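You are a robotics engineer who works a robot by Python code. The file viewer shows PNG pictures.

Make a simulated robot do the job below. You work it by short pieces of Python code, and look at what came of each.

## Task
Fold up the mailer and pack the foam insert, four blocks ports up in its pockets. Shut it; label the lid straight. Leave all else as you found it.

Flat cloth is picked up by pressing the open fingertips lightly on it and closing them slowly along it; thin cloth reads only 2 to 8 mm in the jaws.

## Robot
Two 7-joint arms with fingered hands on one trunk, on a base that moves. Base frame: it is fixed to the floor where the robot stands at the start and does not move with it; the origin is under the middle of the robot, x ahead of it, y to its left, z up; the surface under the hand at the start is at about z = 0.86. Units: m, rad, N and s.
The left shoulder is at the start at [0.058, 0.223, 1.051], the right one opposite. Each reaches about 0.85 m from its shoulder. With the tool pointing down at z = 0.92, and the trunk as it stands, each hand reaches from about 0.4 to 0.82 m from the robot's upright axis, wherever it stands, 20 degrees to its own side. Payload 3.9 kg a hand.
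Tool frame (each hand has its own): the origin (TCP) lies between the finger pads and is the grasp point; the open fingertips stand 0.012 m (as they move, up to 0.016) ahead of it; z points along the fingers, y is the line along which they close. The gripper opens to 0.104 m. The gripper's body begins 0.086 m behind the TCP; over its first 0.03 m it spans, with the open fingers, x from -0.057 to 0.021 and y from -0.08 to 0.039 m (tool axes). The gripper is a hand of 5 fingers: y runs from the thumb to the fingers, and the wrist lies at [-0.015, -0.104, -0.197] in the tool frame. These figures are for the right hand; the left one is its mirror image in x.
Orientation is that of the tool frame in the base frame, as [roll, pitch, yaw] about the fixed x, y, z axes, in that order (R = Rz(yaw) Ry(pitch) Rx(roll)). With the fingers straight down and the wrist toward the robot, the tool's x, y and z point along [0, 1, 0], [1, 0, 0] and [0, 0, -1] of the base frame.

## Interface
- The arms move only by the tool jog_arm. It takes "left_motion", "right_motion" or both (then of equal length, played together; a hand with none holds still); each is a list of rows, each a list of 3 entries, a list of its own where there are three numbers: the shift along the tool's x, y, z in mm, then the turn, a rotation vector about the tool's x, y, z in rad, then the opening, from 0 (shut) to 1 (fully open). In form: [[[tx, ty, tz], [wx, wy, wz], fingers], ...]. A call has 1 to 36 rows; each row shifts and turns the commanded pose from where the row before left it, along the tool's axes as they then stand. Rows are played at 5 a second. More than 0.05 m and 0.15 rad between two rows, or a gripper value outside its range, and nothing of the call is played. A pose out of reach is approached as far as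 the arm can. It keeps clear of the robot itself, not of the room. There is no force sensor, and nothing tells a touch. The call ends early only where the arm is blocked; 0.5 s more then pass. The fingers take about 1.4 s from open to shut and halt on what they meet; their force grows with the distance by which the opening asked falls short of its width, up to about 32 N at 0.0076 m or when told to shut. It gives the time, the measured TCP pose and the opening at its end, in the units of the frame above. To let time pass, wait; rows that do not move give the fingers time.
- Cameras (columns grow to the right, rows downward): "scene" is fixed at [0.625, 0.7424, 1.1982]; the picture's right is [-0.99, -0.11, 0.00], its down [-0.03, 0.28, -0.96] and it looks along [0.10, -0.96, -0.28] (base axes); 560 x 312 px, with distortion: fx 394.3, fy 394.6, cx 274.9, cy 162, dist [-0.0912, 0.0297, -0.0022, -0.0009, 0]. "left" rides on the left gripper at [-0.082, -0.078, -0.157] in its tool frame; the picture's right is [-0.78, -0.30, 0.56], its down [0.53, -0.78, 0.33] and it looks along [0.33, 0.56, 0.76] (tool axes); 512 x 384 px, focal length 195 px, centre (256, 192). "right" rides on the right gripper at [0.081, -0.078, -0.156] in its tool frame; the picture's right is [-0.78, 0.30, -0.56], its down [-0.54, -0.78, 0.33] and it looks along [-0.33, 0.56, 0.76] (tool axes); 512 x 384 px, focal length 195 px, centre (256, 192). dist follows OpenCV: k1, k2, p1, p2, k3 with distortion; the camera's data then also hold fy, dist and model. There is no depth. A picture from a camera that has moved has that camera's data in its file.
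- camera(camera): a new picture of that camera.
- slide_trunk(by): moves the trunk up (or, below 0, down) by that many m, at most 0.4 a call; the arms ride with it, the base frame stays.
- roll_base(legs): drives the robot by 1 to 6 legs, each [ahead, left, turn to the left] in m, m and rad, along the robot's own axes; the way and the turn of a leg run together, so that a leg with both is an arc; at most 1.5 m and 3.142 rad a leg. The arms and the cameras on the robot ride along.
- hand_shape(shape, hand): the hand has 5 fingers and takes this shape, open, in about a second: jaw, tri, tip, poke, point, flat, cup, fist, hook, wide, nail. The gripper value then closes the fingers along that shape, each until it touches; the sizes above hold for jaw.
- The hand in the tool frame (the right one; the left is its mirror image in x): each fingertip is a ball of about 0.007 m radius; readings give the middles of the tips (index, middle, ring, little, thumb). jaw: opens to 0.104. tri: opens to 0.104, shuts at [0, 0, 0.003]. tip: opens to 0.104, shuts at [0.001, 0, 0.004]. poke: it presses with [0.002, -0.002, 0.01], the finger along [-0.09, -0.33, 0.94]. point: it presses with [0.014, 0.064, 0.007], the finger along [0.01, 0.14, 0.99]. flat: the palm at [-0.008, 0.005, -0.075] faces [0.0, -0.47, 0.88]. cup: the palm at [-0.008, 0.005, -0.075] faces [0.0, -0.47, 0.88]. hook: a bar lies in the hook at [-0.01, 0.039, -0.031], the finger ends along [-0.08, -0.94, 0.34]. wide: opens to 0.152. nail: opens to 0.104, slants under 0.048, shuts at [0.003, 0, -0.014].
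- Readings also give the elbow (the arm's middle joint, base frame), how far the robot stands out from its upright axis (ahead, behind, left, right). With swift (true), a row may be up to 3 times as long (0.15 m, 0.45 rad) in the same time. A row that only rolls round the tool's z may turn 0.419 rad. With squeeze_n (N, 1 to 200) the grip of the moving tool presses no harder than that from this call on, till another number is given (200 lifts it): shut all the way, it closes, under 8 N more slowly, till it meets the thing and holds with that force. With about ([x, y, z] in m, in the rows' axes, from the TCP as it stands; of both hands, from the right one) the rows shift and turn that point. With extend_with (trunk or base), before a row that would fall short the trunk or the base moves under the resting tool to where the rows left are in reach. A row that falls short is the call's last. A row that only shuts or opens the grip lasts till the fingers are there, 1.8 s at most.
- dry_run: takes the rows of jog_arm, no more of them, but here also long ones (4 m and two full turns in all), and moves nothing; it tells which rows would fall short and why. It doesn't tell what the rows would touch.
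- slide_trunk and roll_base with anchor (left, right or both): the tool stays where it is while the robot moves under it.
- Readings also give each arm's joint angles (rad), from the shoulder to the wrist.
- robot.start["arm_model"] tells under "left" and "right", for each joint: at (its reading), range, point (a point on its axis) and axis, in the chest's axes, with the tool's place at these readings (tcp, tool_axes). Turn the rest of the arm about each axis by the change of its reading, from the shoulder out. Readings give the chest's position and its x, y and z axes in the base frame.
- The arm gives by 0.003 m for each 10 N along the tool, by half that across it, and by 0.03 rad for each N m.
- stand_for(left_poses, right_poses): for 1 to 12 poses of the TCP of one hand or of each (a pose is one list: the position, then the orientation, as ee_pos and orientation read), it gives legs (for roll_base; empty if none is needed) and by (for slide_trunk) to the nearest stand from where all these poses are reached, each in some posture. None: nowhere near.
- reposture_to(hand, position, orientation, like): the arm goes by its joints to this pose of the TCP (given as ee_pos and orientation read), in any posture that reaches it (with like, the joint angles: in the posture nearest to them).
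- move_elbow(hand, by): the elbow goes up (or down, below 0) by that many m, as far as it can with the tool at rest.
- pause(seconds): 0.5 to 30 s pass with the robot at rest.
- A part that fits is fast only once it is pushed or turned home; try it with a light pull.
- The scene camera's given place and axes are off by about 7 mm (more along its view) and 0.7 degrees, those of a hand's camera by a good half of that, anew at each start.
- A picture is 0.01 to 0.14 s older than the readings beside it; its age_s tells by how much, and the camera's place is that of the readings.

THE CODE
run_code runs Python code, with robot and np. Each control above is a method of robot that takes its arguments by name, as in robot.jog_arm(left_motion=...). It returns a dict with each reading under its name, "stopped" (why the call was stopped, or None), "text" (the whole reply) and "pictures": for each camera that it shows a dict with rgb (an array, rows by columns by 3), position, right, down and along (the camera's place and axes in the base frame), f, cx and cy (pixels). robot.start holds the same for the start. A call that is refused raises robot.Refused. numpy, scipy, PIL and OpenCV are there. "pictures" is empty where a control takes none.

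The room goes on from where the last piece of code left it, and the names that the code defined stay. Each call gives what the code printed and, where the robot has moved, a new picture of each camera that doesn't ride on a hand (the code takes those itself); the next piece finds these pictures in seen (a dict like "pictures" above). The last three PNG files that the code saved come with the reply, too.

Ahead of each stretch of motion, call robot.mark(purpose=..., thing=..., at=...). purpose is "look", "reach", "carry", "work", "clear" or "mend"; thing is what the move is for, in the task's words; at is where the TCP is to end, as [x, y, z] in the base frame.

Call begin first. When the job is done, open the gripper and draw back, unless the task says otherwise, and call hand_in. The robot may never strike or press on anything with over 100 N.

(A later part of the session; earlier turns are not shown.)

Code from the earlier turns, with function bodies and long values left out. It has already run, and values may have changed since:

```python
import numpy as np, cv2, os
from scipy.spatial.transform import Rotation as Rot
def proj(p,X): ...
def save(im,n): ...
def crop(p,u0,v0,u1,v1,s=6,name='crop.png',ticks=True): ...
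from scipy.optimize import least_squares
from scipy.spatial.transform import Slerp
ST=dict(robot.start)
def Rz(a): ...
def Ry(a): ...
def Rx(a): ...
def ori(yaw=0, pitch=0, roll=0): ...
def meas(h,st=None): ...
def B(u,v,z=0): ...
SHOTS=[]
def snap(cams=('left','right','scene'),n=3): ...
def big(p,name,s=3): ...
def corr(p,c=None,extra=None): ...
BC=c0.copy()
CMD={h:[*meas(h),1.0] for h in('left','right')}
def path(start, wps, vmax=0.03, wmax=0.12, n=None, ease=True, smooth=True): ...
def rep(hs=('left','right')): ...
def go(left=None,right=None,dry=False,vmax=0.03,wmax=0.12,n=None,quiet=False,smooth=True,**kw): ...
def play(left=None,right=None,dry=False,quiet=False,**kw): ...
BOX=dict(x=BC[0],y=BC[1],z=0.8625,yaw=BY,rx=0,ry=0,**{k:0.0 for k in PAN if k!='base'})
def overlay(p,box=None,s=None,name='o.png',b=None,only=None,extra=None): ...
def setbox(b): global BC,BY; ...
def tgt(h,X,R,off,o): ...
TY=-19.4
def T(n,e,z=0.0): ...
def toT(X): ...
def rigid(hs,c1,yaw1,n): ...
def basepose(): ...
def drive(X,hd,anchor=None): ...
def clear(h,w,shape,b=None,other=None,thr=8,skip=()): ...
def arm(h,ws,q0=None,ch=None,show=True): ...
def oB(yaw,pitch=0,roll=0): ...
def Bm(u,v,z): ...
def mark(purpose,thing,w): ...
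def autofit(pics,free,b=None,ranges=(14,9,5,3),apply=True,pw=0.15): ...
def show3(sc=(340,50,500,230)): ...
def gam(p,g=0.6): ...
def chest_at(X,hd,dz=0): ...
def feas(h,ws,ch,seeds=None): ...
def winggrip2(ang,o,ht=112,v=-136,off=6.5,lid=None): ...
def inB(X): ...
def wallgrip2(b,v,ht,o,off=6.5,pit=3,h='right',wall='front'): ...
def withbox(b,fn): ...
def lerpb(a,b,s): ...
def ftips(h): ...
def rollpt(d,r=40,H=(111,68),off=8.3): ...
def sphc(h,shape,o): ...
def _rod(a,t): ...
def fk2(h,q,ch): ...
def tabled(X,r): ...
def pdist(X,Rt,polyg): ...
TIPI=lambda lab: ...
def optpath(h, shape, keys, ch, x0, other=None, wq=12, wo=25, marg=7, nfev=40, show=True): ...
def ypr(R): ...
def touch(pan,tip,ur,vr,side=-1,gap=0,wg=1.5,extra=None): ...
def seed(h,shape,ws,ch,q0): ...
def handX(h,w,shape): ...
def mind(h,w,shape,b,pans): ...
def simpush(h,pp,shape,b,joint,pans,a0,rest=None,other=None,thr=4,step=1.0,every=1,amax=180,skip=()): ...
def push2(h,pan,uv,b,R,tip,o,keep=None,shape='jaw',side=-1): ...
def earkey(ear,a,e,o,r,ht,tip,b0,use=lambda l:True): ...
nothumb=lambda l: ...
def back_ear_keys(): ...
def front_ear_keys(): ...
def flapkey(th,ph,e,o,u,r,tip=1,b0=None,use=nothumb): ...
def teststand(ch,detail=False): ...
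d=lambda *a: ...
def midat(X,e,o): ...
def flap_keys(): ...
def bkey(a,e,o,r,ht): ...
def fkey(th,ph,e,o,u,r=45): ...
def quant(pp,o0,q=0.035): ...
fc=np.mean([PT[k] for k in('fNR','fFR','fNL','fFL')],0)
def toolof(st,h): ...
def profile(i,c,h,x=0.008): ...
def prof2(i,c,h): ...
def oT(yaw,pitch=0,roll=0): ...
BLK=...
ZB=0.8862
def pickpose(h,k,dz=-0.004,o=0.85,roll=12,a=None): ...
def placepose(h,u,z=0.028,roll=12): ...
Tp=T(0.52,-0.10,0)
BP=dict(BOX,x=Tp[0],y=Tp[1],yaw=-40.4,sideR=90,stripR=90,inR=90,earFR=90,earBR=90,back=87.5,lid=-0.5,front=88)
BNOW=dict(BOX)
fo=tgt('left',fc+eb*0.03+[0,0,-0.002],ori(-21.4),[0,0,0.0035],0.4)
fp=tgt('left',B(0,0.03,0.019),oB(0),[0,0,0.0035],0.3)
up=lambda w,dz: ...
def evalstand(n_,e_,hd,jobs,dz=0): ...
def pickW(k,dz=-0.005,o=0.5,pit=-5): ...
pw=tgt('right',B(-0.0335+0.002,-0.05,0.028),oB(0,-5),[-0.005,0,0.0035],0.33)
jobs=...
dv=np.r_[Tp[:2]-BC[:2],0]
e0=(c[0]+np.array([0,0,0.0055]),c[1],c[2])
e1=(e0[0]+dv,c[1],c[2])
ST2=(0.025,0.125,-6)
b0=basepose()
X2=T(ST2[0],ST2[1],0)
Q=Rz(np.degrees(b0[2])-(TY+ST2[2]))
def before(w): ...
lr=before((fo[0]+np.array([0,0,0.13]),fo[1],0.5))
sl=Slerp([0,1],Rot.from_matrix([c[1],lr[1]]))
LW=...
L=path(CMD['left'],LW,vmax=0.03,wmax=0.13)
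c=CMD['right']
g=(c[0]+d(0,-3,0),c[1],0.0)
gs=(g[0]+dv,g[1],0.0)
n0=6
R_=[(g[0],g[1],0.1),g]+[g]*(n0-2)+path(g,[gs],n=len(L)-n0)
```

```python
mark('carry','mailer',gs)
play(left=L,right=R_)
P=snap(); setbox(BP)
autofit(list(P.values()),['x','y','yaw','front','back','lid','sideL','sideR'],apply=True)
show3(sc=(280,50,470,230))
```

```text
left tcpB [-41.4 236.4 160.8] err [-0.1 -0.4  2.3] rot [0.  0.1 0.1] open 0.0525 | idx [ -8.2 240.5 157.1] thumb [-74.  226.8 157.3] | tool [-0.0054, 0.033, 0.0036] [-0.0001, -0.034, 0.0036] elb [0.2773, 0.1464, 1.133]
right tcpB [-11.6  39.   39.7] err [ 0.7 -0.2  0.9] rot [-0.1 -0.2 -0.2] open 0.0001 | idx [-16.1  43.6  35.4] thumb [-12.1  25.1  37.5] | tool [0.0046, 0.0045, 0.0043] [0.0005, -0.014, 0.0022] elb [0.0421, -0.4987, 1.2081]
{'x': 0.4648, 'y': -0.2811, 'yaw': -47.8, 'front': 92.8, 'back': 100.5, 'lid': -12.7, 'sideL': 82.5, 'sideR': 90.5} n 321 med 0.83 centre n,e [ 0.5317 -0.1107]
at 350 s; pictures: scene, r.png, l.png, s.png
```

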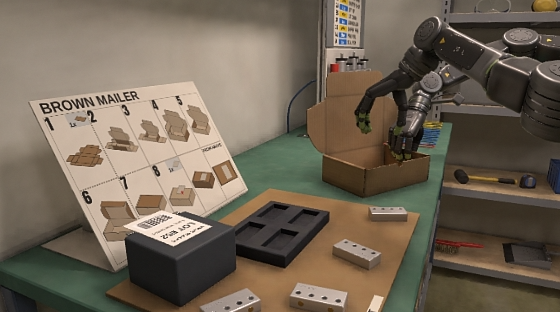

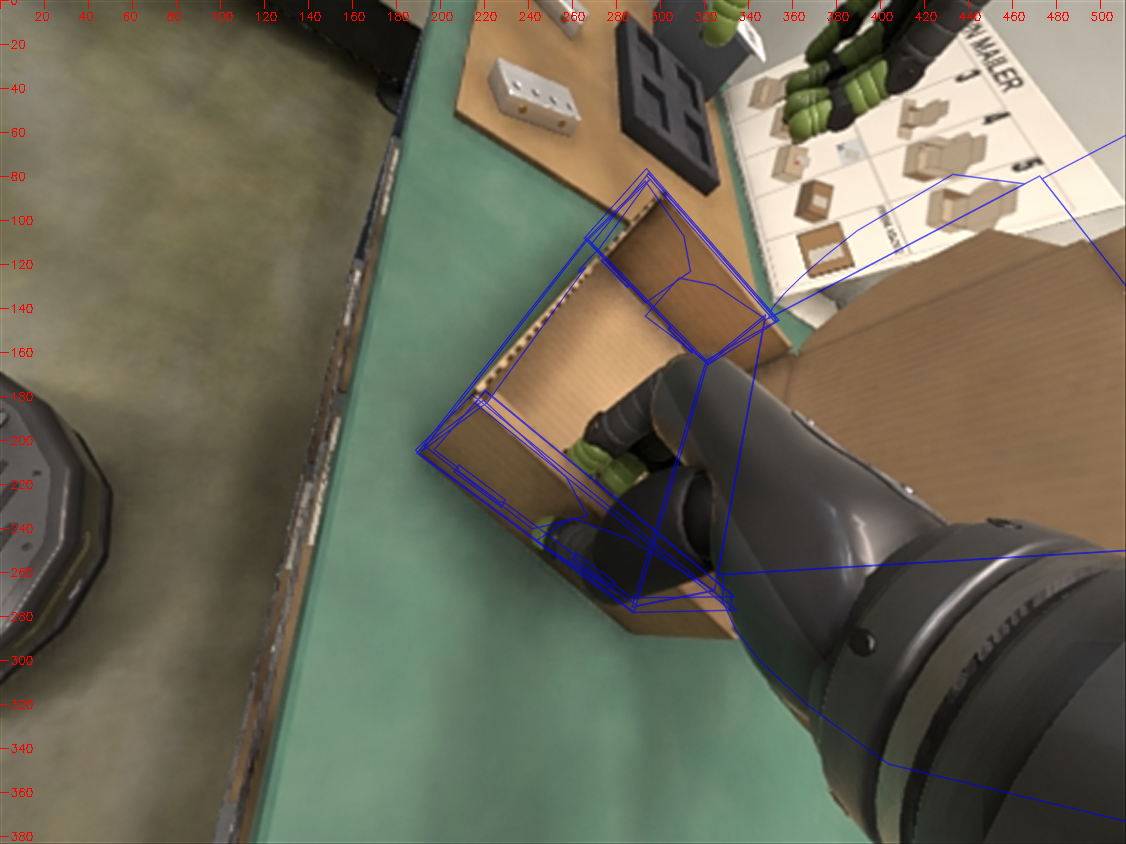

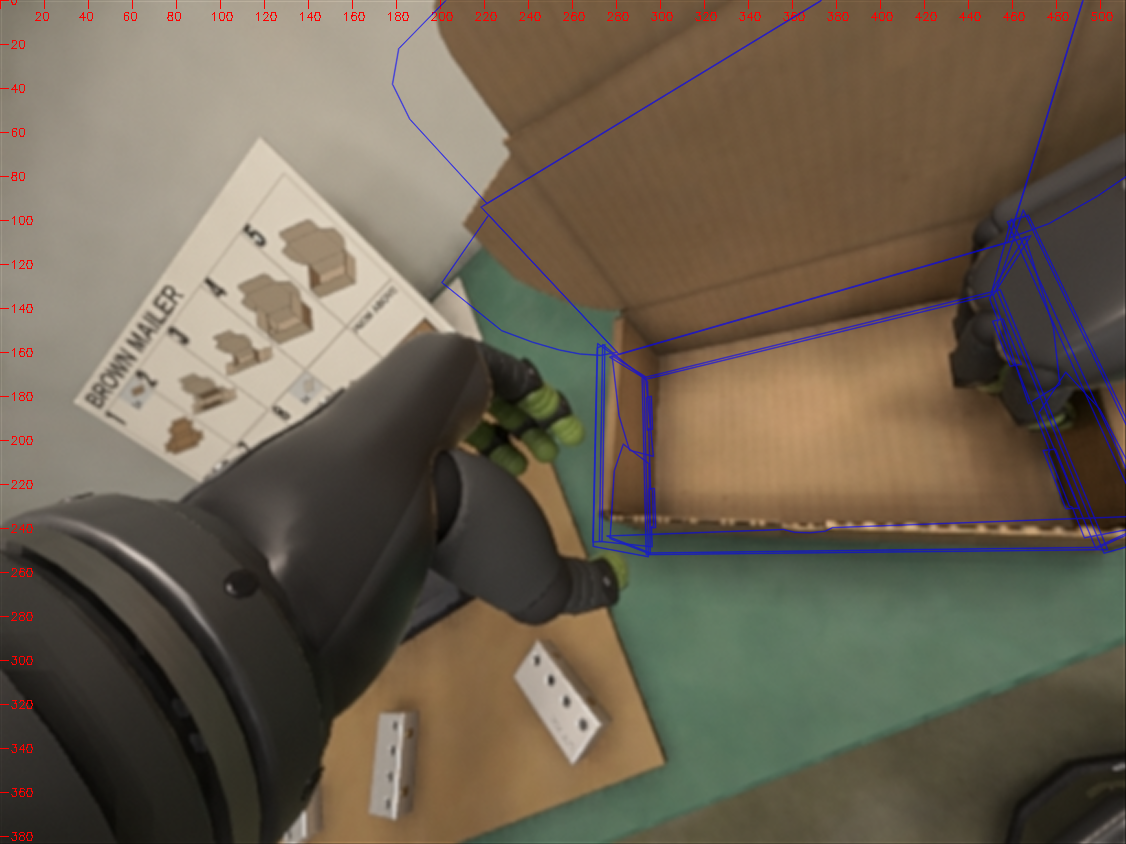

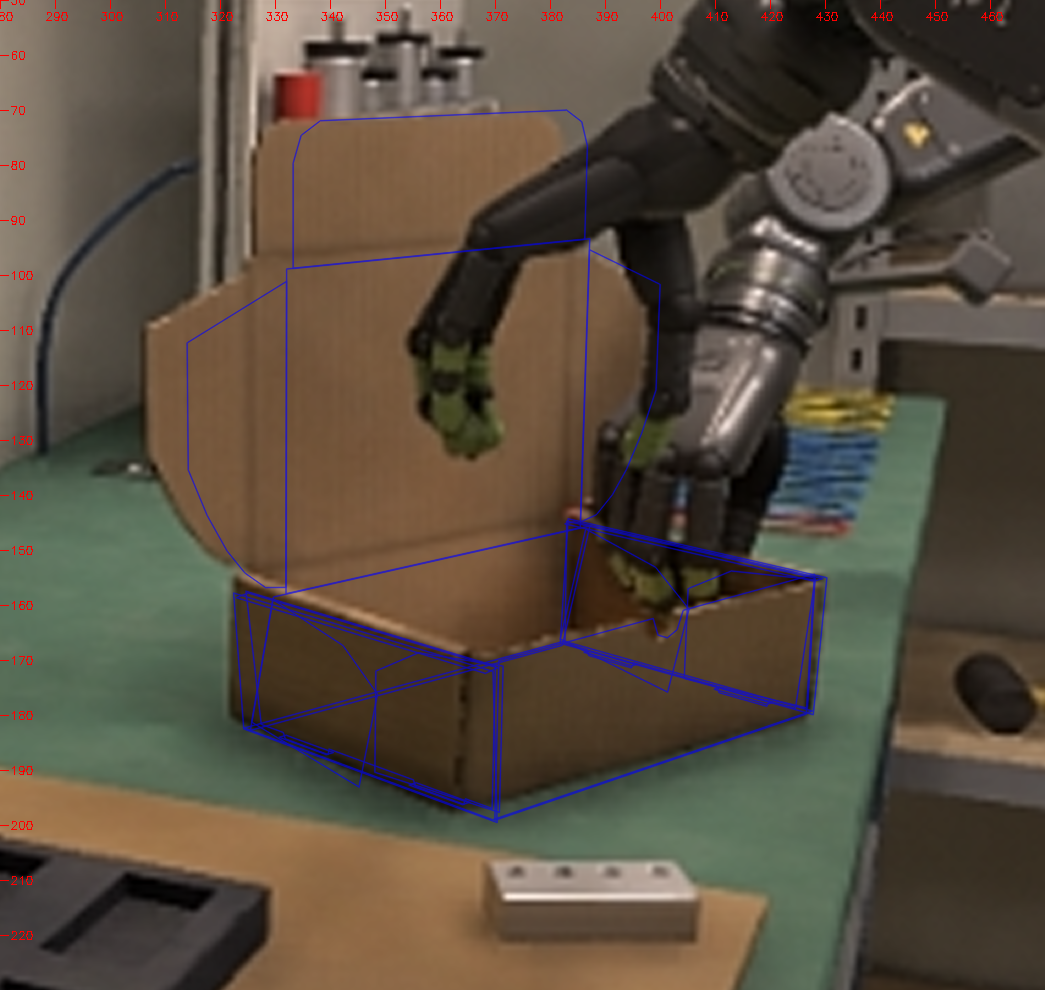

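```python
setbox(dict(BP,x=0.470,y=-0.287,yaw=-51))
autofit(list(P.values()),['x','y','yaw'],apply=True)
autofit(list(P.values()),['x','y','yaw','front','back','lid','sideL','sideR'],apply=True)
rep()
show3(sc=(280,50,470,230))
```

```text
{'x': 0.4682, 'y': -0.2908, 'yaw': -52.4} n 453 med 0.48 centre n,e [ 0.5382 -0.1188]
{'x': 0.4682, 'y': -0.2906, 'yaw': -52.4, 'front': 88.4, 'back': 89.0, 'lid': -3.3, 'sideL': 87.2, 'sideR': 87.8} n 455 med 0.44 centre n,e [ 0.5381 -0.1186]
left tcpB [-82.9  78.6 160.8] err [ 0.  -0.4  2.3] rot [0.  0.1 0.1] open 0.0525 | idx [-51.3  89.4 157.1] thumb [-112.8   62.4  157.3] | tool [-0.0054, 0.033, 0.0036] [-0.0001, -0.034, 0.0036] elb [0.2773, 0.1464, 1.133]
right tcpB [ -12.6 -108.3   39.7] err [ 0.7 -0.   0.9] rot [-0.1 -0.2 -0.2] open 0.0001 | idx [ -18.  -104.8   35.4] thumb [ -10.2 -122.1   37.5] | tool [0.0046, 0.0045, 0.0043] [0.0005, -0.014, 0.0022] elb [0.0421, -0.4987, 1.2081]
at 350 s; pictures: r.png, l.png, s.png
```

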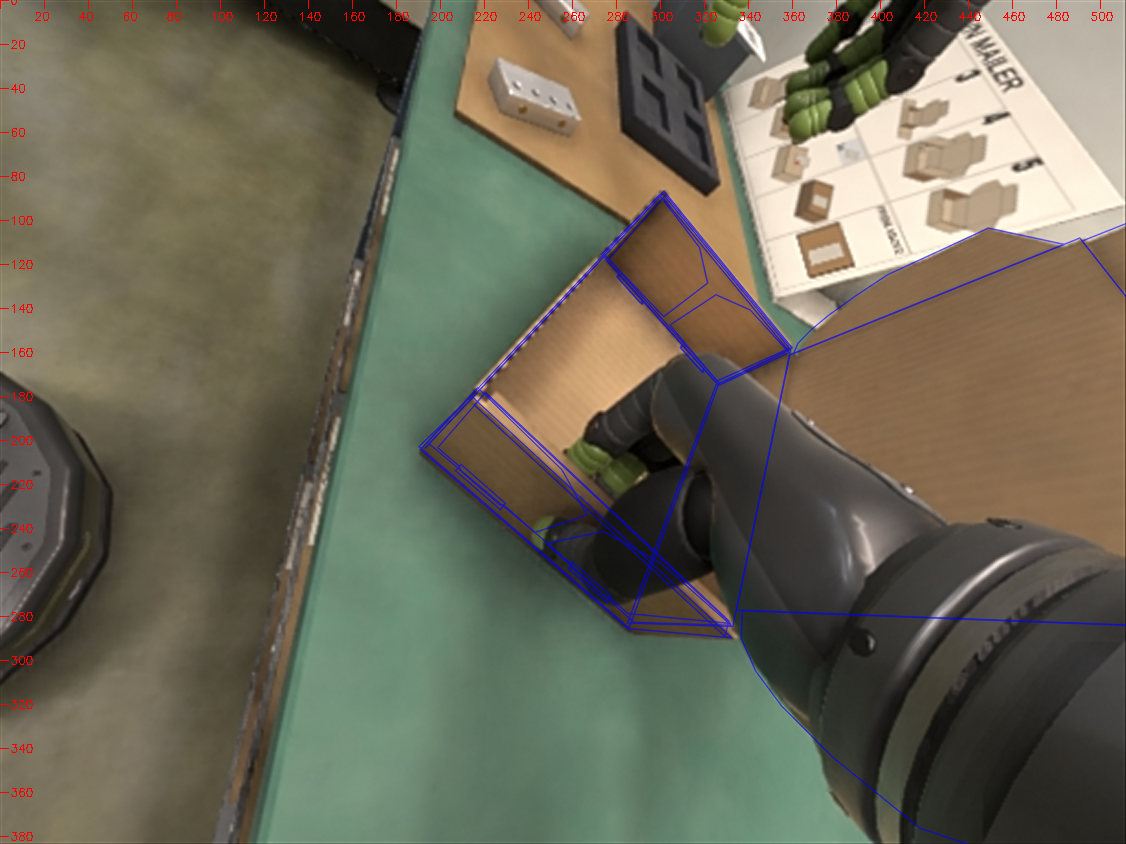

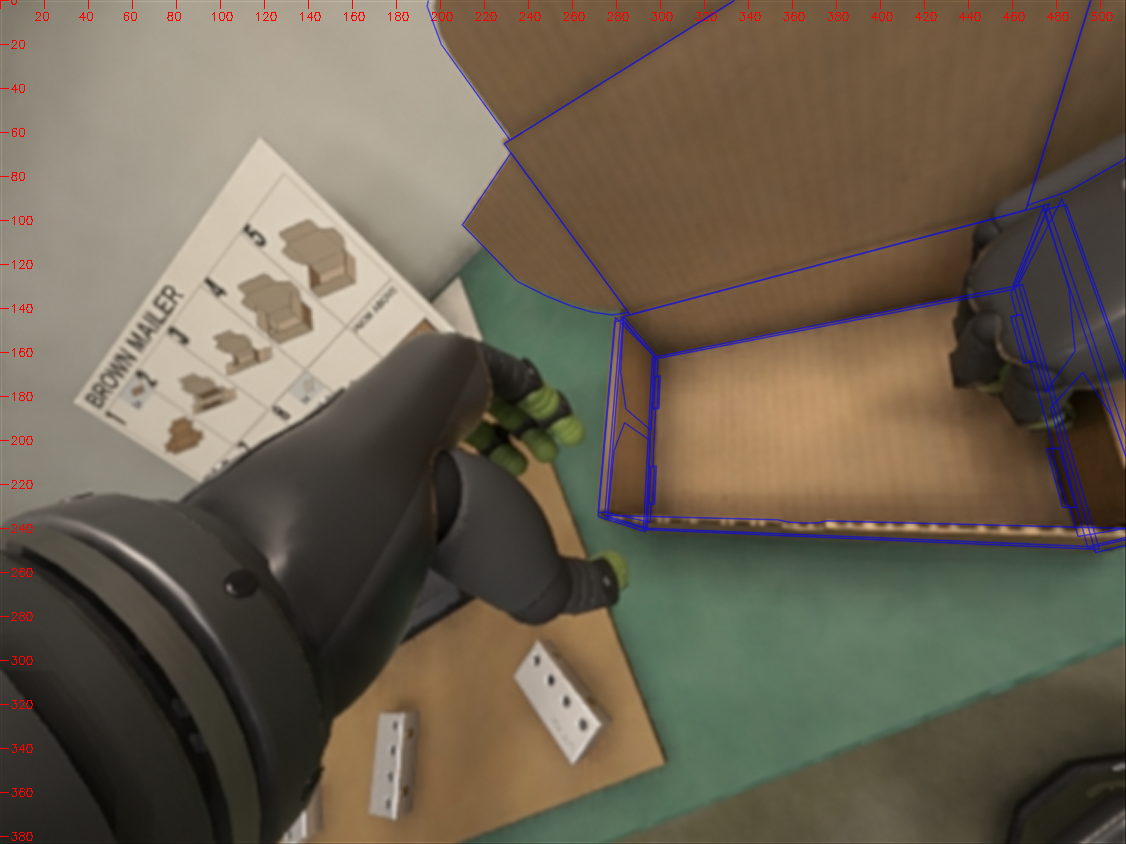

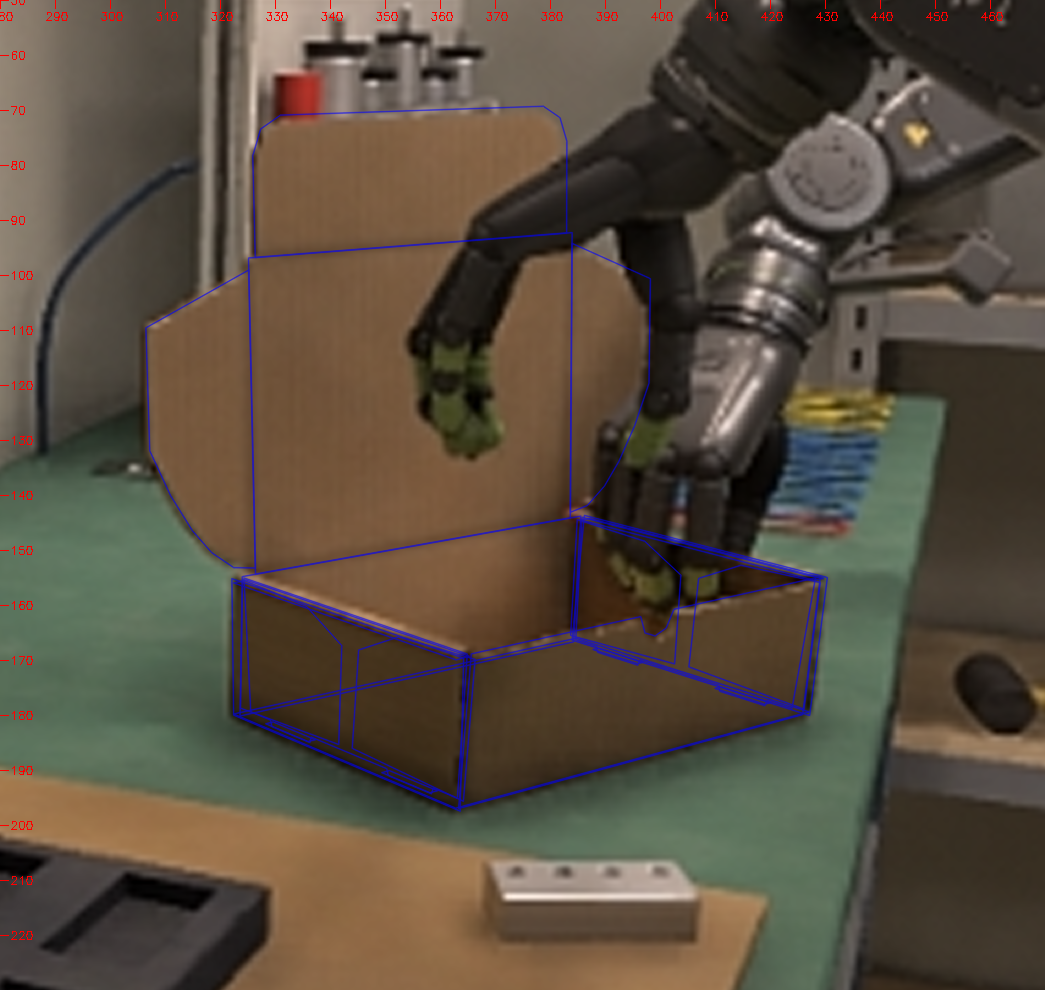

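```python
robot.mark(purpose='reach',thing='foam insert',at=[round(float(x),4) for x in fo[0]+[0,0,0.13]])
r=drive(X2,TY+ST2[2],anchor='right')
rep(); print(toT(meas('left')[0]),ST['chest position'])
P=snap(n=4)
autofit(list(P.values()),['x','y','yaw','back','lid'],apply=True)
big(P['left'],'l.png',2.2); overlay(P['right'],name='r.png',s=2.2)
```

```text
base n,e,hd [0.0269 0.1231] -25.8 []
left tcpB [-155.4  416.8  159.5] err [0. 0. 0.] rot [0. 0. 0.] open 0.0525 | idx [-124.2  429.   156. ] thumb [-184.5  399.3  155.8] | tool [-0.0054, 0.033, 0.0036] [-0.0001, -0.034, 0.0036] elb [0.4869, 0.4024, 1.133]
right tcpB [ -10.3 -116.6   38.6] err [0. 0. 0.] rot [0. 0. 0.] open 0.0007 | idx [ -16.6 -113.    35.5] thumb [  -6.  -131.1   36.1] | tool [0.0054, 0.0048, 0.0031] [-0.0012, -0.0151, 0.0025] elb [0.0324, -0.4237, 1.2207]
[0.63472555 0.31554708 0.1595    ] [0.0494, 0.1164, 1.1791]
{'x': 0.4574, 'y': -0.289, 'yaw': -46.4, 'back': 92.4, 'lid': -8.3} n 271 med 0.65 centre n,e [ 0.5274 -0.1207]
at 357 s; pictures: scene, l.png, r.png
```

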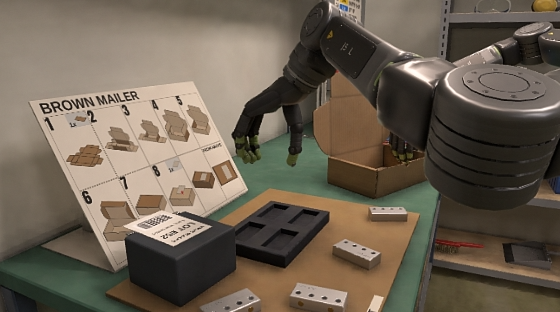

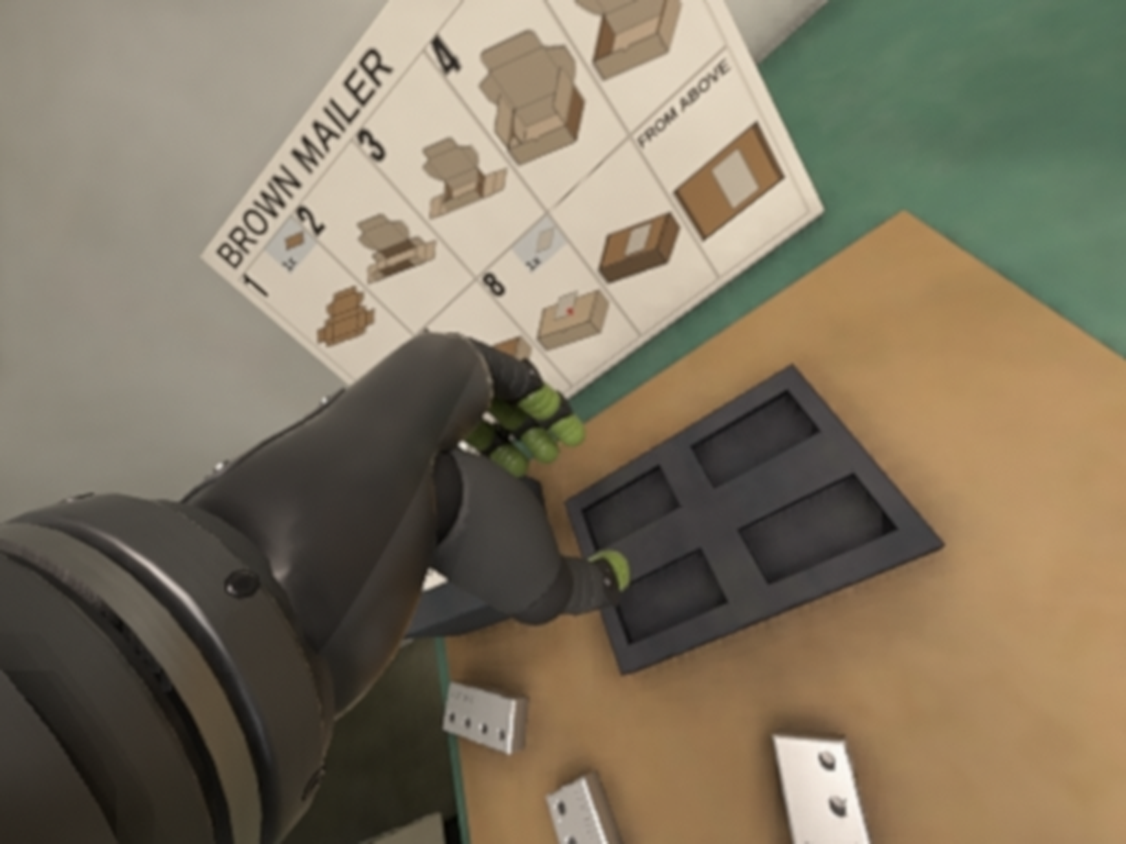

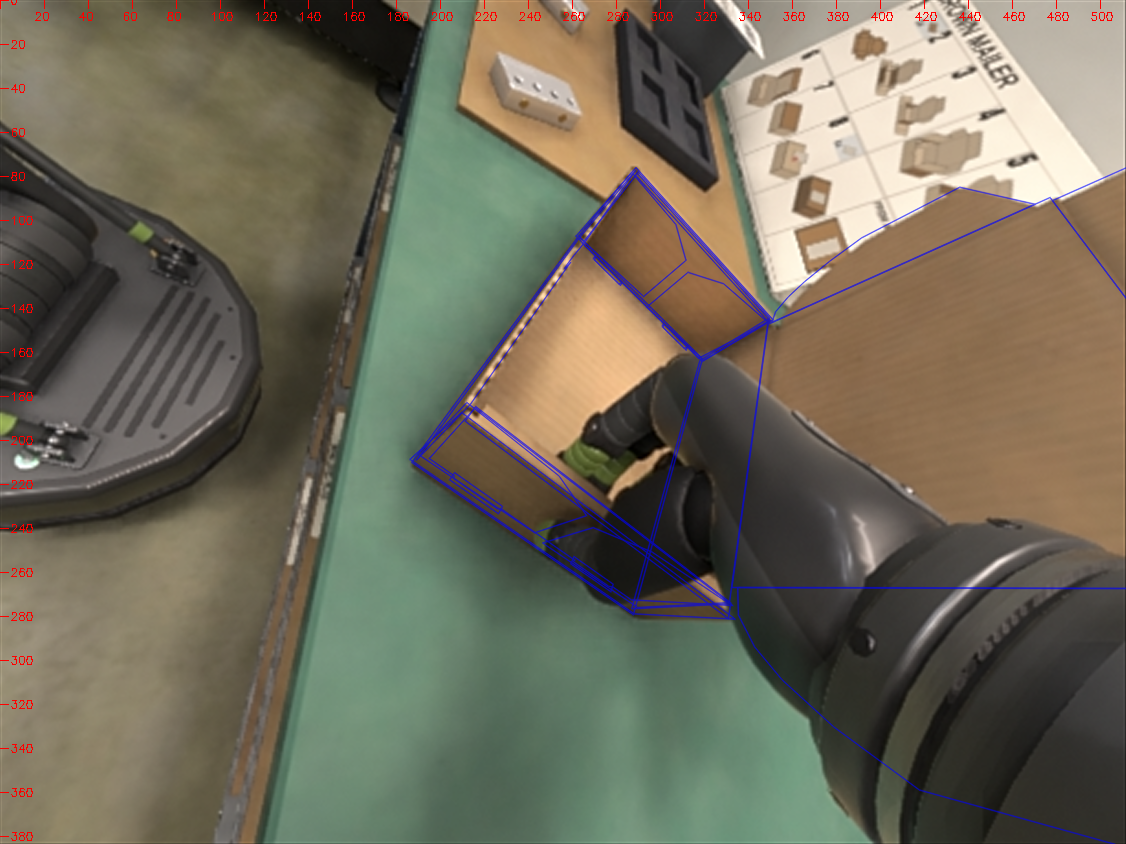

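```python
from scipy.ndimage import gaussian_filter, map_coordinates
def handocc(p,X,grow=0.004):
    C0=np.array(corr(p)['position']); ok=np.ones(len(X),bool); D=X-C0; Ln=np.linalg.norm(D,axis=1); D=D/Ln[:,None]
    for h in('left','right'):
        st=p['st']; tp,R=toolof(st,h); t=np.array(st[h+'_fingertips']); o=((t[0,1]-t[4,1])*1000-15)/104
        C,r,lab=sphc(h,st[h+'_shape'] if st[h+'_shape'] in('jaw','flat') else 'jaw',o); m=np.array([l!='cam' for l in lab]); C=tp+C[m]@R.T-C0; r=r[m]+np.where(r[m]>0.0085,grow,grow/2)
        s=D@C.T; dd=np.sqrt(np.maximum((C**2).sum(1)-s**2,0)); ok&=~((dd<r)&(s>0)&(s<Ln[:,None]+0.002)).any(1)
    return ok
def edgefit(segfn,x0,free,pics,ranges=(4,2,1.5),gamma=0.6,vis=None,prior=None,step=0.002,verbose=True,thr=1.5):
    x=dict(x0); SC=np.array([1.0 if k in('yaw','rx','ry') else 0.001 for k in free])
    ims=[gaussian_filter(255*(p['rgb']/255.)**gamma,(0.5,0.5,0)) for p in pics]; qs=[corr(p) for p in pics]
    for rg in ranges:
        M=[]
        for p,q,im in zip(pics,qs,ims):
            C0=np.array(q['position']); S,v=segfn(x,C0); I=[];Tt=[]
            for i,(a,b_) in enumerate(S):
                if not v[i]: continue
                Ln=np.linalg.norm(b_-a); n=max(int((Ln-0.004)/step),1); I+=[i]*n; Tt+=list((0.002+(np.arange(n)+0.5)/n*(Ln-0.004))/Ln)
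            I=np.array(I); Tt=np.array(Tt)[:,None]; X=S[I,0]*(1-Tt)+S[I,1]*Tt; Dn=S[I,1]-S[I,0]; Dn/=np.linalg.norm(Dn,axis=1,keepdims=True)
            uv=proj(q,X); t=proj(q,X+Dn*0.001)-uv; H,W=im.shape[:2]
            ok=handocc(p,X)&np.isfinite(uv).all(1)&(uv[:,0]>4)&(uv[:,0]<W-4)&(uv[:,1]>4)&(uv[:,1]<H-4)
            if vis: ok&=vis(p,X)
            i=np.where(ok)[0]
            if len(i)<3: continue
            t=t[i]/np.linalg.norm(t[i],axis=1,keepdims=True); n=np.c_[-t[:,1],t[:,0]]; s=np.arange(-rg-0.5,rg+0.51,0.1); G=0
            for k in(-1,0,1):
                pts=uv[i][:,None]+n[:,None]*s[None,:,None]+t[:,None]*k
                G=G+np.stack([map_coordinates(im[...,c],[pts[...,1],pts[...,0]],order=3,mode='nearest') for c in range(3)],-1)
            g=np.linalg.norm(np.gradient(G/3,axis=1),axis=-1)*10; j=(np.minimum(g,20+0.2*g)*np.exp(-0.5*(s/(rg*1.3))**2)).argmax(1); gm=g[np.arange(len(i)),j]
            # climb to the local gradient maximum
            for _ in range(8):
                jj=np.clip(j[:,None]+np.array([-1,0,1]),0,len(s)-1); j=jj[np.arange(len(j)),g[np.arange(len(j))[:,None],jj].argmax(1)]
            good=(gm>thr)&(j>0)&(j<len(s)-1)
            M.append((q,C0,I[i][good],Tt[i][good],(uv[i]+n*s[j][:,None])[good],n[good],np.clip(gm[good]/12,0.4,1)))
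        def mk(z): c=dict(x); c.update({k:x[k]+dd for k,dd in zip(free,z*SC)}); return c
        def f(z):
            c=mk(z); out=[]
            for q,C0,I,Tt,m,n,w in M:
                S=segfn(c,C0)[0]; out.append(((proj(q,S[I,0]*(1-Tt)+S[I,1]*Tt)-m)*n).sum(1)*w)
            if prior: out.append(np.array([(c[k]-x0[k])/SC[free.index(k)]*w for k,w in prior.items()]))
            return np.concatenate(out)
        s_=least_squares(f,np.zeros(len(free)),loss='cauchy',f_scale=max(0.35,rg/4),diff_step=None,max_nfev=20); x=mk(s_.x)
    r=f(s_.x)
    if verbose: print({k:round(float(x[k]*(1 if k in('yaw','rx','ry') else 1000)),1) for k in free},'n',[len(m[2]) for m in M],'med',np.median(np.abs(r)).round(2))
    return x
def frameof(x): return Rz(x['yaw'])@Ry(x.get('ry',0))@Rx(x.get('rx',0)),np.array([x['x'],x['y'],x['z']])
def cuboid(a,b_,h,Cl,sides=True):
    c=np.array([[a,b_],[-a,b_],[-a,-b_],[a,-b_]]); nrm=np.array([[0,1],[-1,0],[0,-1],[1,0]]); S=[];v=[]
    fv=[(Cl[:2]-c[i])@nrm[i] for i in range(4)]; lim=0.12*Cl[2]
    for i in range(4):
        p,q=c[i],c[(i+1)%4]; S.append([[*p,0],[*q,0]]); v.append(fv[i]<0 or fv[i]>lim)
        S.append([[*p,-h],[*q,-h]]); v.append(sides and fv[i]>lim)
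        S.append([[*p,0],[*p,-h]]); v.append(sides and max(fv[i],fv[i-1])>lim)
    return S,v
def foamseg(x,C0):
    R,t=frameof(x); Cl=(C0-t)@R; S,v=cuboid(x['a'],x['b'],x['h'],Cl)
    for su in(1,-1):
        for sv in(1,-1):
            cu,cv=su*x['pu'],sv*x['pv']; c=np.array([[x['pa'],x['pb']],[-x['pa'],x['pb']],[-x['pa'],-x['pb']],[x['pa'],-x['pb']]])+[cu,cv]; nrm=np.array([[0,-1],[1,0],[0,1],[-1,0]])
            for i in range(4):
                p,q=c[i],c[(i+1)%4]; fv=(Cl[:2]-p)@nrm[i]; on=(su,sv) not in x.get('full',())
                S.append([[*p,0],[*q,0]]); v.append(on and (fv<0 or fv>0.2*Cl[2]))
                S.append([[*(p+(q-p)*0.25),-x['pd']],[*(p+(q-p)*0.75),-x['pd']]]); v.append(on and fv>0.35*Cl[2])
    return np.array(S,float)@R.T+t,np.array(v)
def blockseg(x,C0):
    R,t=frameof(x); S,v=cuboid(x['a'],x['b'],x['h'],(C0-t)@R,x.get('sides',True)); return np.array(S,float)@R.T+t,np.array(v)
def ovl(p,models,box=None,s=None,name='o.png',g=0.6):
    pg=dict(p); pg['rgb']=gam(p,g); q=corr(p); C0=np.array(q['position']); allS=[fn(x,C0) for fn,x in models]
    if box is None:
        uv=proj(q,np.concatenate([S.reshape(-1,3) for S,v in allS])); lo=np.nanmin(uv,0)-10; hi=np.nanmax(uv,0)+10; box=(max(lo[0],0),max(lo[1],0),min(hi[0],p['rgb'].shape[1]),min(hi[1],p['rgb'].shape[0]))
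    s=s or min(1100/(box[2]-box[0]),900/(box[3]-box[1]),12); im=crop(pg,*box,s,None); ov=im.copy()
    for S,v in allS:
        for sg in S[v]:
            a,c=(proj(q,sg)-box[:2])*s
            if np.isfinite([a,c]).all(): cv2.line(ov,tuple(np.round(a*8).astype(int)),tuple(np.round(c*8).astype(int)),(255,0,0),1,cv2.LINE_AA,3)
    im=cv2.addWeighted(im,0.4,ov,0.6,0)
    if name: save(im,name)
    return im
FOAM=dict(x=fc[0],y=fc[1],z=0.8895,yaw=-21.4,a=0.065,b=0.099,h=0.021,pu=0.0335,pv=0.05,pa=0.0175,pb=0.037,pd=0.009)
P=snap(n=8)
F1=edgefit(foamseg,FOAM,['x','y','yaw'],[P['left']])
F1=edgefit(foamseg,F1,['x','y','yaw','a','b','pu','pv','pa','pb','pd'],[P['left']],ranges=(2,1.5))
F2=edgefit(foamseg,F1,['x','y','z','yaw','a','b','h','pu','pv','pa','pb','pd'],[P['left'],P['scene'],P['right'],SHOTS[0]['left']] if 'st' in SHOTS[0]['left'] else [P['left'],P['scene'],P['right']],ranges=(2,1.5,1.5))
ovl(P['left'],[(foamseg,F1)],name='f.png'); ovl(P['scene'],[(foamseg,F2)],name='f2.png')
```

```text
{'x': 697.7, 'y': 65.1, 'yaw': -21.5} n [547] med 0.21
{'x': 697.7, 'y': 65.4, 'yaw': -21.5, 'a': 65.5, 'b': 99.5, 'pu': 32.9, 'pv': 49.8, 'pa': 18.2, 'pb': 36.9, 'pd': 8.1} n [545] med 0.08
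{'x': 697.6, 'y': 66.2, 'z': 889.4, 'yaw': -21.5, 'a': 65.9, 'b': 100.0, 'h': 19.8, 'pu': 33.0, 'pv': 49.4, 'pa': 18.0, 'pb': 36.8, 'pd': 8.2} n [545, 945, 958, 898] med 0.29
at 357 s; pictures: f.png, f2.png
```

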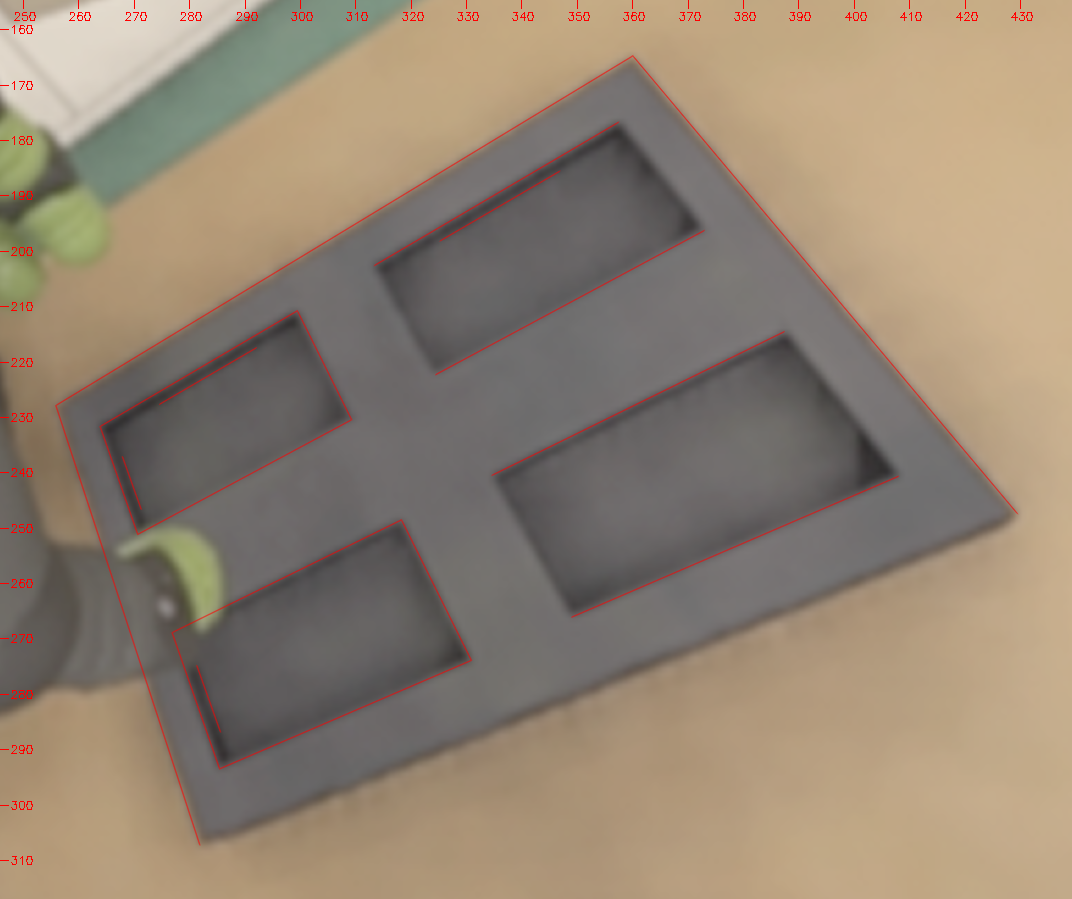

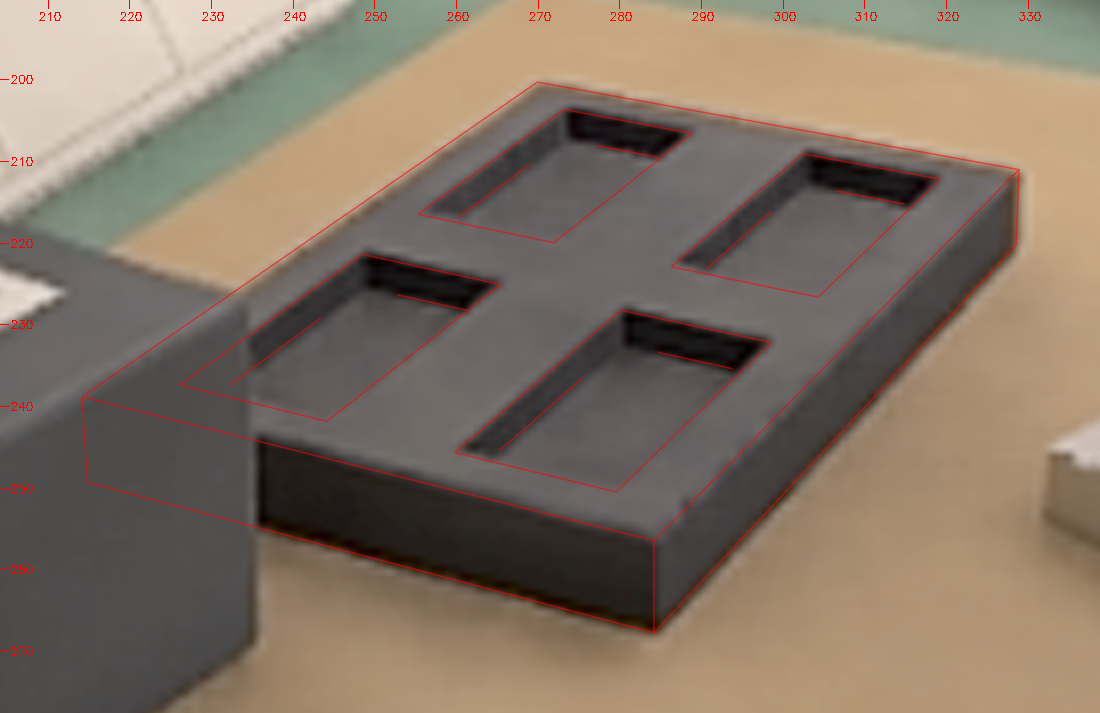

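```python
FOAM=dict(F2,x=F1['x'],y=F1['y'],a=0.0655,b=0.0995,pv=0.0496,pa=0.018,pb=0.0369)
BK={}
prevL=SHOTS[-3]['left']
for k,pics in dict(B=[P['scene'],P['right'],prevL],A=[P['scene'],SHOTS[0]['left'],prevL],C=[P['scene'],SHOTS[0]['left'],P['left']],D=[P['scene'],P['left']]).items():
    b=BLK[k]; X=T(b['n'],b['e'],0); x=dict(x=X[0],y=X[1],z=0.8865,yaw=TY+b['a'],a=0.036,b=0.0165,h=0.018)
    x=edgefit(blockseg,x,['x','y','yaw'],pics,gamma=1,verbose=False)
    print(k,end=' '); BK[k]=edgefit(blockseg,x,['x','y','z','yaw','a','b','h'],pics,ranges=(2,1.5),gamma=1)
ovl(P['scene'],[(blockseg,BK[k]) for k in BK],name='b1.png',g=1); ovl(prevL,[(blockseg,BK[k]) for k in 'AB'],name='b2.png',g=1); ovl(P['left'],[(blockseg,BK[k]) for k in 'CD'],name='b3.png',g=1);
```

```text
B {'x': 480.8, 'y': -27.1, 'z': 885.2, 'yaw': 3.7, 'a': 35.7, 'b': 17.2, 'h': 17.6} n [158, 162, 145] med 0.2
A {'x': 559.1, 'y': 142.2, 'z': 885.3, 'yaw': -40.1, 'a': 35.7, 'b': 17.1, 'h': 17.9} n [162, 76, 143] med 0.17
C {'x': 620.2, 'y': 271.6, 'z': 885.5, 'yaw': -15.1, 'a': 35.7, 'b': 16.8, 'h': 19.0} n [108, 127, 45] med 0.17
D {'x': 733.9, 'y': 302.7, 'z': 885.0, 'yaw': 42.7, 'a': 37.0, 'b': 17.1, 'h': 16.5} n [67, 137] med 0.1
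at 357 s; pictures: b1.png, b2.png, b3.png
```

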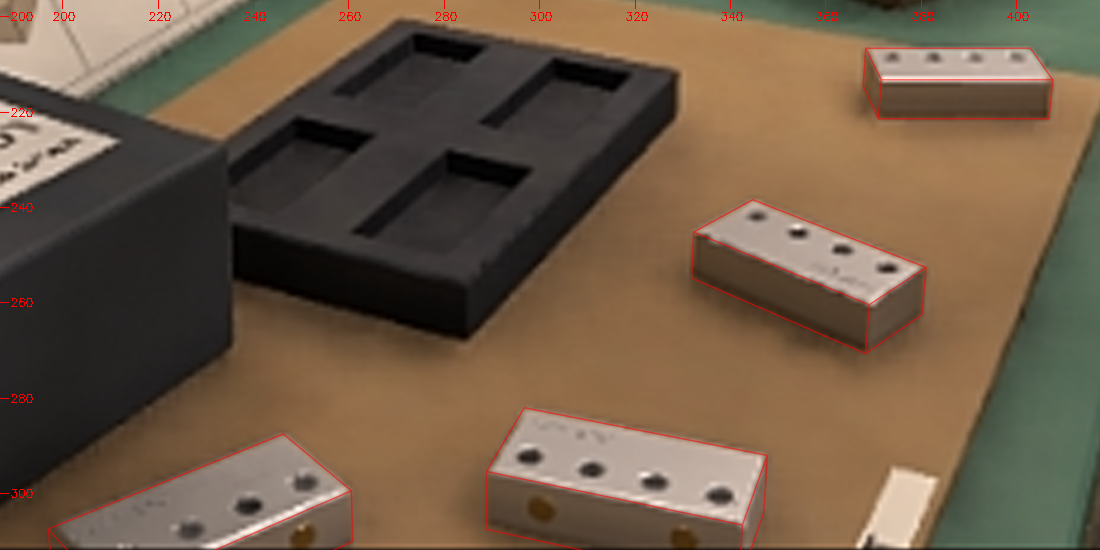

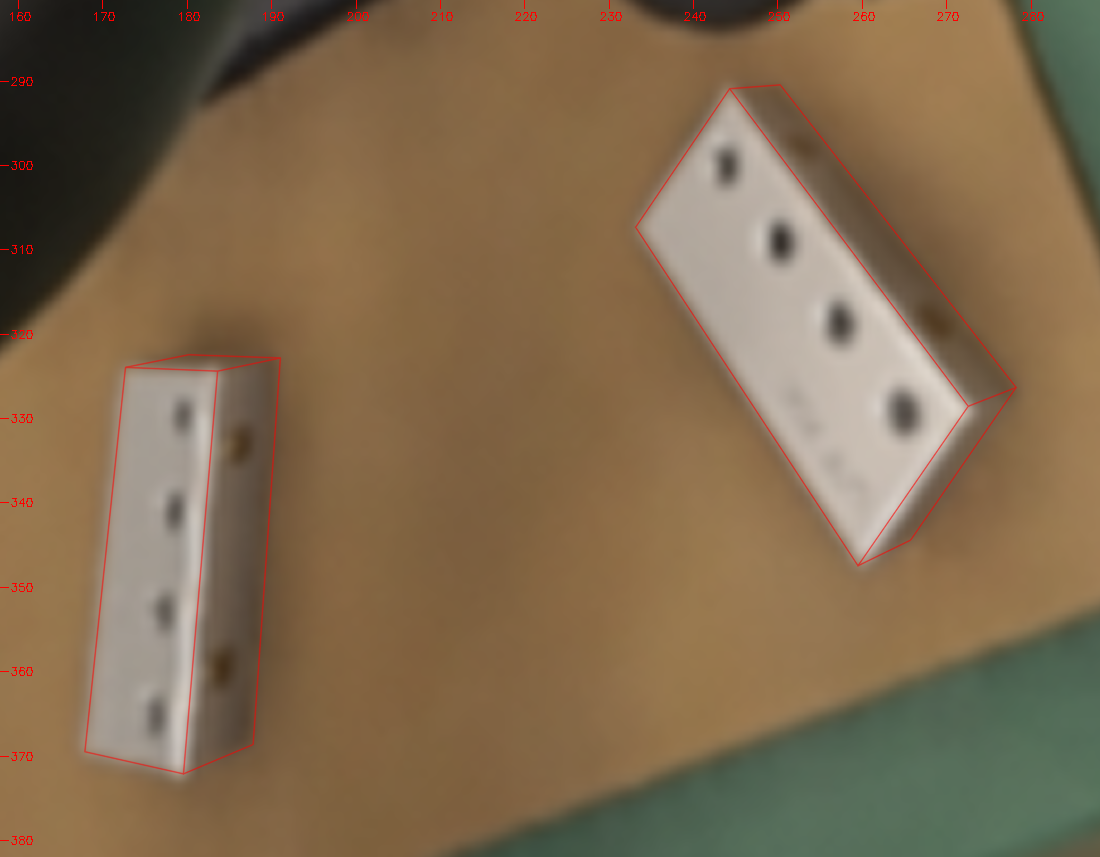

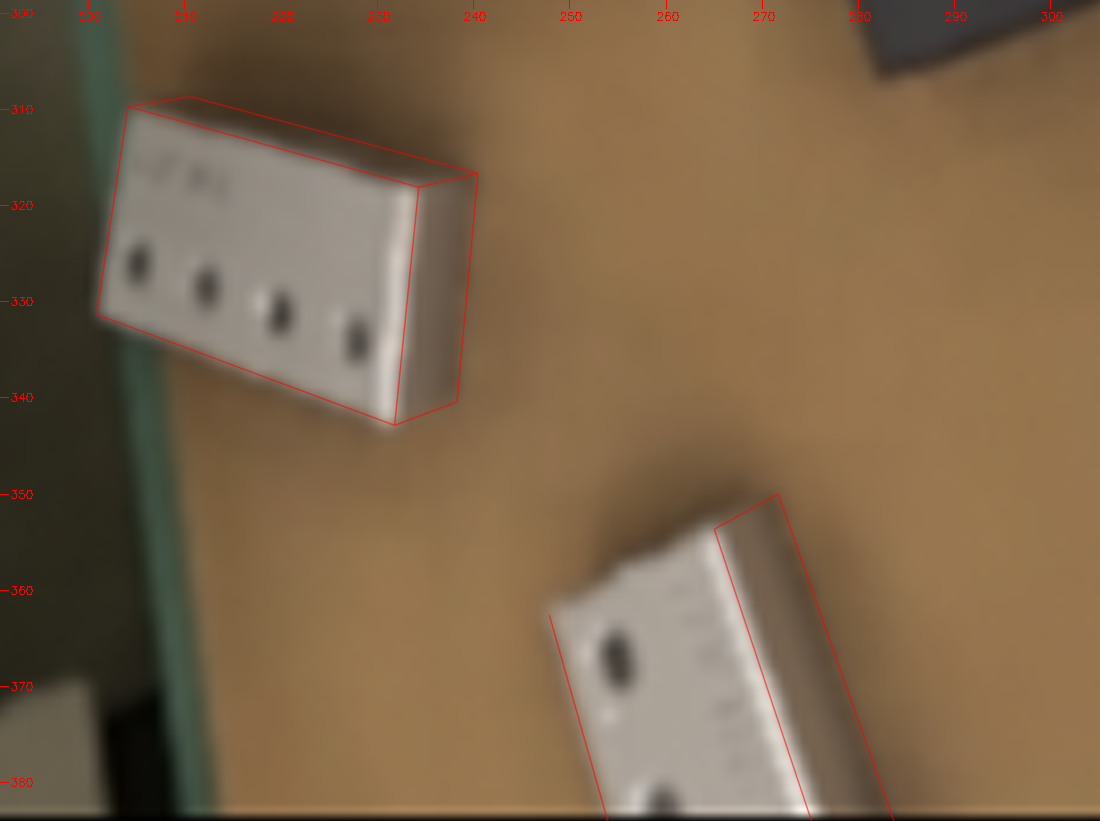

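```python
for k in BK: BK[k].update(a=0.0357,b=0.017,h=0.018,z=0.8853)
Rf,tf=frameof(FOAM); 
def foamgrip(o,dz): return tgt('left',tf*[1,1,0]+Rf@[0,0.031,0]+[0,0,0.8803+0.007+dz],ori(FOAM['yaw']-3,1.5),[0,0,0.0035],o)
g0=foamgrip(0.45,0.010)
L=path(CMD['left'],[up(g0,0.04),g0],vmax=0.025)
print([round(float((np.hypot(*(handX('left',g0,'jaw')[0][:,:2]-T(0.66,0.425,0)[:2]).T)-handX('left',g0,'jaw')[1]).min()),3)])
Rr=rigid(['right'],np.array([Tp[0],Tp[1],0.8625]),-39,6)['right']
BN=dict(BOX,x=Tp[0],y=Tp[1],yaw=-39,back=88.5,lid=-2,sideL=88,sideR=88)
e=Rr[-1]; o1=(e[0]+Rz(-39)@np.array([0,0.001,0.001]),e[1],0.25)
obs=withbox(BN,lambda:(Bm(-60,-205,135),oB(25),0.6)); sl=Slerp([0,1],Rot.from_matrix([e[1],obs[1]]))
R_=Rr+[o1]+path(o1,[(o1[0]+[0,0,0.052],e[1],0.28),(o1[0]+Rz(-39)@np.array([-0.015,-0.03,0.085]),sl(0.3).as_matrix(),0.4),obs],vmax=0.03,wmax=0.14)
print([(i,clear('right',w,'jaw',BN,thr=5)) for i,w in enumerate(R_) if i>6 and clear('right',w,'jaw',BN,thr=5)],len(L),len(R_))
L=[tuple(CMD['left'])]*max(0,len(R_)-len(L)-6)+L
play(left=L,right=R_,dry=True)
mark('reach','foam insert',g0)
play(left=L,right=R_)
P=snap(n=5); setbox(BN)
autofit(list(P.values()),['x','y','yaw','back','lid','front','sideL','sideR'],apply=True)
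F1=edgefit(foamseg,FOAM,['x','y','yaw'],[P['left']]); F3=edgefit(foamseg,F1,['x','y','z','yaw','pd'],[P['left']],ranges=(2,1.5))
Rf,tf=frameof(F1); print(((ftips('left')-tf)@Rf*1000).round(1))
ovl(P['left'],[(foamseg,F1)],name='f.png'); overlay(P['right'],name='r.png',s=2.2); crop(P['scene'],200,150,350,280,s=7,name='s.png');
```

```text
[0.043]
[(7, ['earFR:thT 4', 'sideR:thT -1']), (8, ['sideR:thT -1', 'stripR:thT 1'])] 7 21
21 rows: ['right hand would fall short: row 20 (row 20: joint 6, 7 at its end (1 is at the shoulder); short by 0.007 m and 0.087 rad; another posture of the arm reaches the last pose; with extend_with the robot looks for a place from which the rows are in reach)']
['right hand out of reach, approached as far as the arm can: row 20 (row 20: joint 6, 7 at its end (1 is at the shoulder); short by 0.007 m and 0.087 rad)']
call ended early
left tcpB [-102.   446.5   36.8] err [ 1.7 -0.1 -1.5] rot [0.3 0.2 0.1] open 0.0473 | idx [-71.9 451.8  33.3] thumb [-131.1  434.8   32.9] | tool [-0.0064, 0.0298, 0.0041] [0.0, -0.0314, 0.0032] elb [0.4722, 0.4168, 1.084]
right tcpB [ -45.5 -187.2  134.3] err [ 3.7  8.7 -0.7] rot [-0.1 -0.3  6.1] open 0.0616 | idx [ -20.1 -159.6  130.7] thumb [ -76.1 -211.9  130.8] | tool [0.0058, 0.0371, 0.0038] [-0.0003, -0.0393, 0.0033] elb [0.0434, -0.3126, 0.9339]
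{'x': 0.4582, 'y': -0.2699, 'yaw': -39.1, 'back': 93.9, 'lid': -10.5, 'front': 86.9, 'sideL': 87.7, 'sideR': 91.6} n 228 med 0.34 centre n,e [ 0.5219 -0.1024]
{'x': 697.0, 'y': 66.0, 'yaw': -21.6} n [651] med 0.15
{'x': 697.1, 'y': 66.0, 'z': 889.2, 'yaw': -21.6, 'pd': 7.9} n [655] med 0.17
[[ 31.7  22.    6.4]
 [ 33.4  39.3   6.8]
 [ 34.1  56.5  10.7]
 [ 37.3  71.2  22.4]
 [-29.1  31.4   6. ]]
at 365 s; pictures: scene, f.png, r.png, s.png
```

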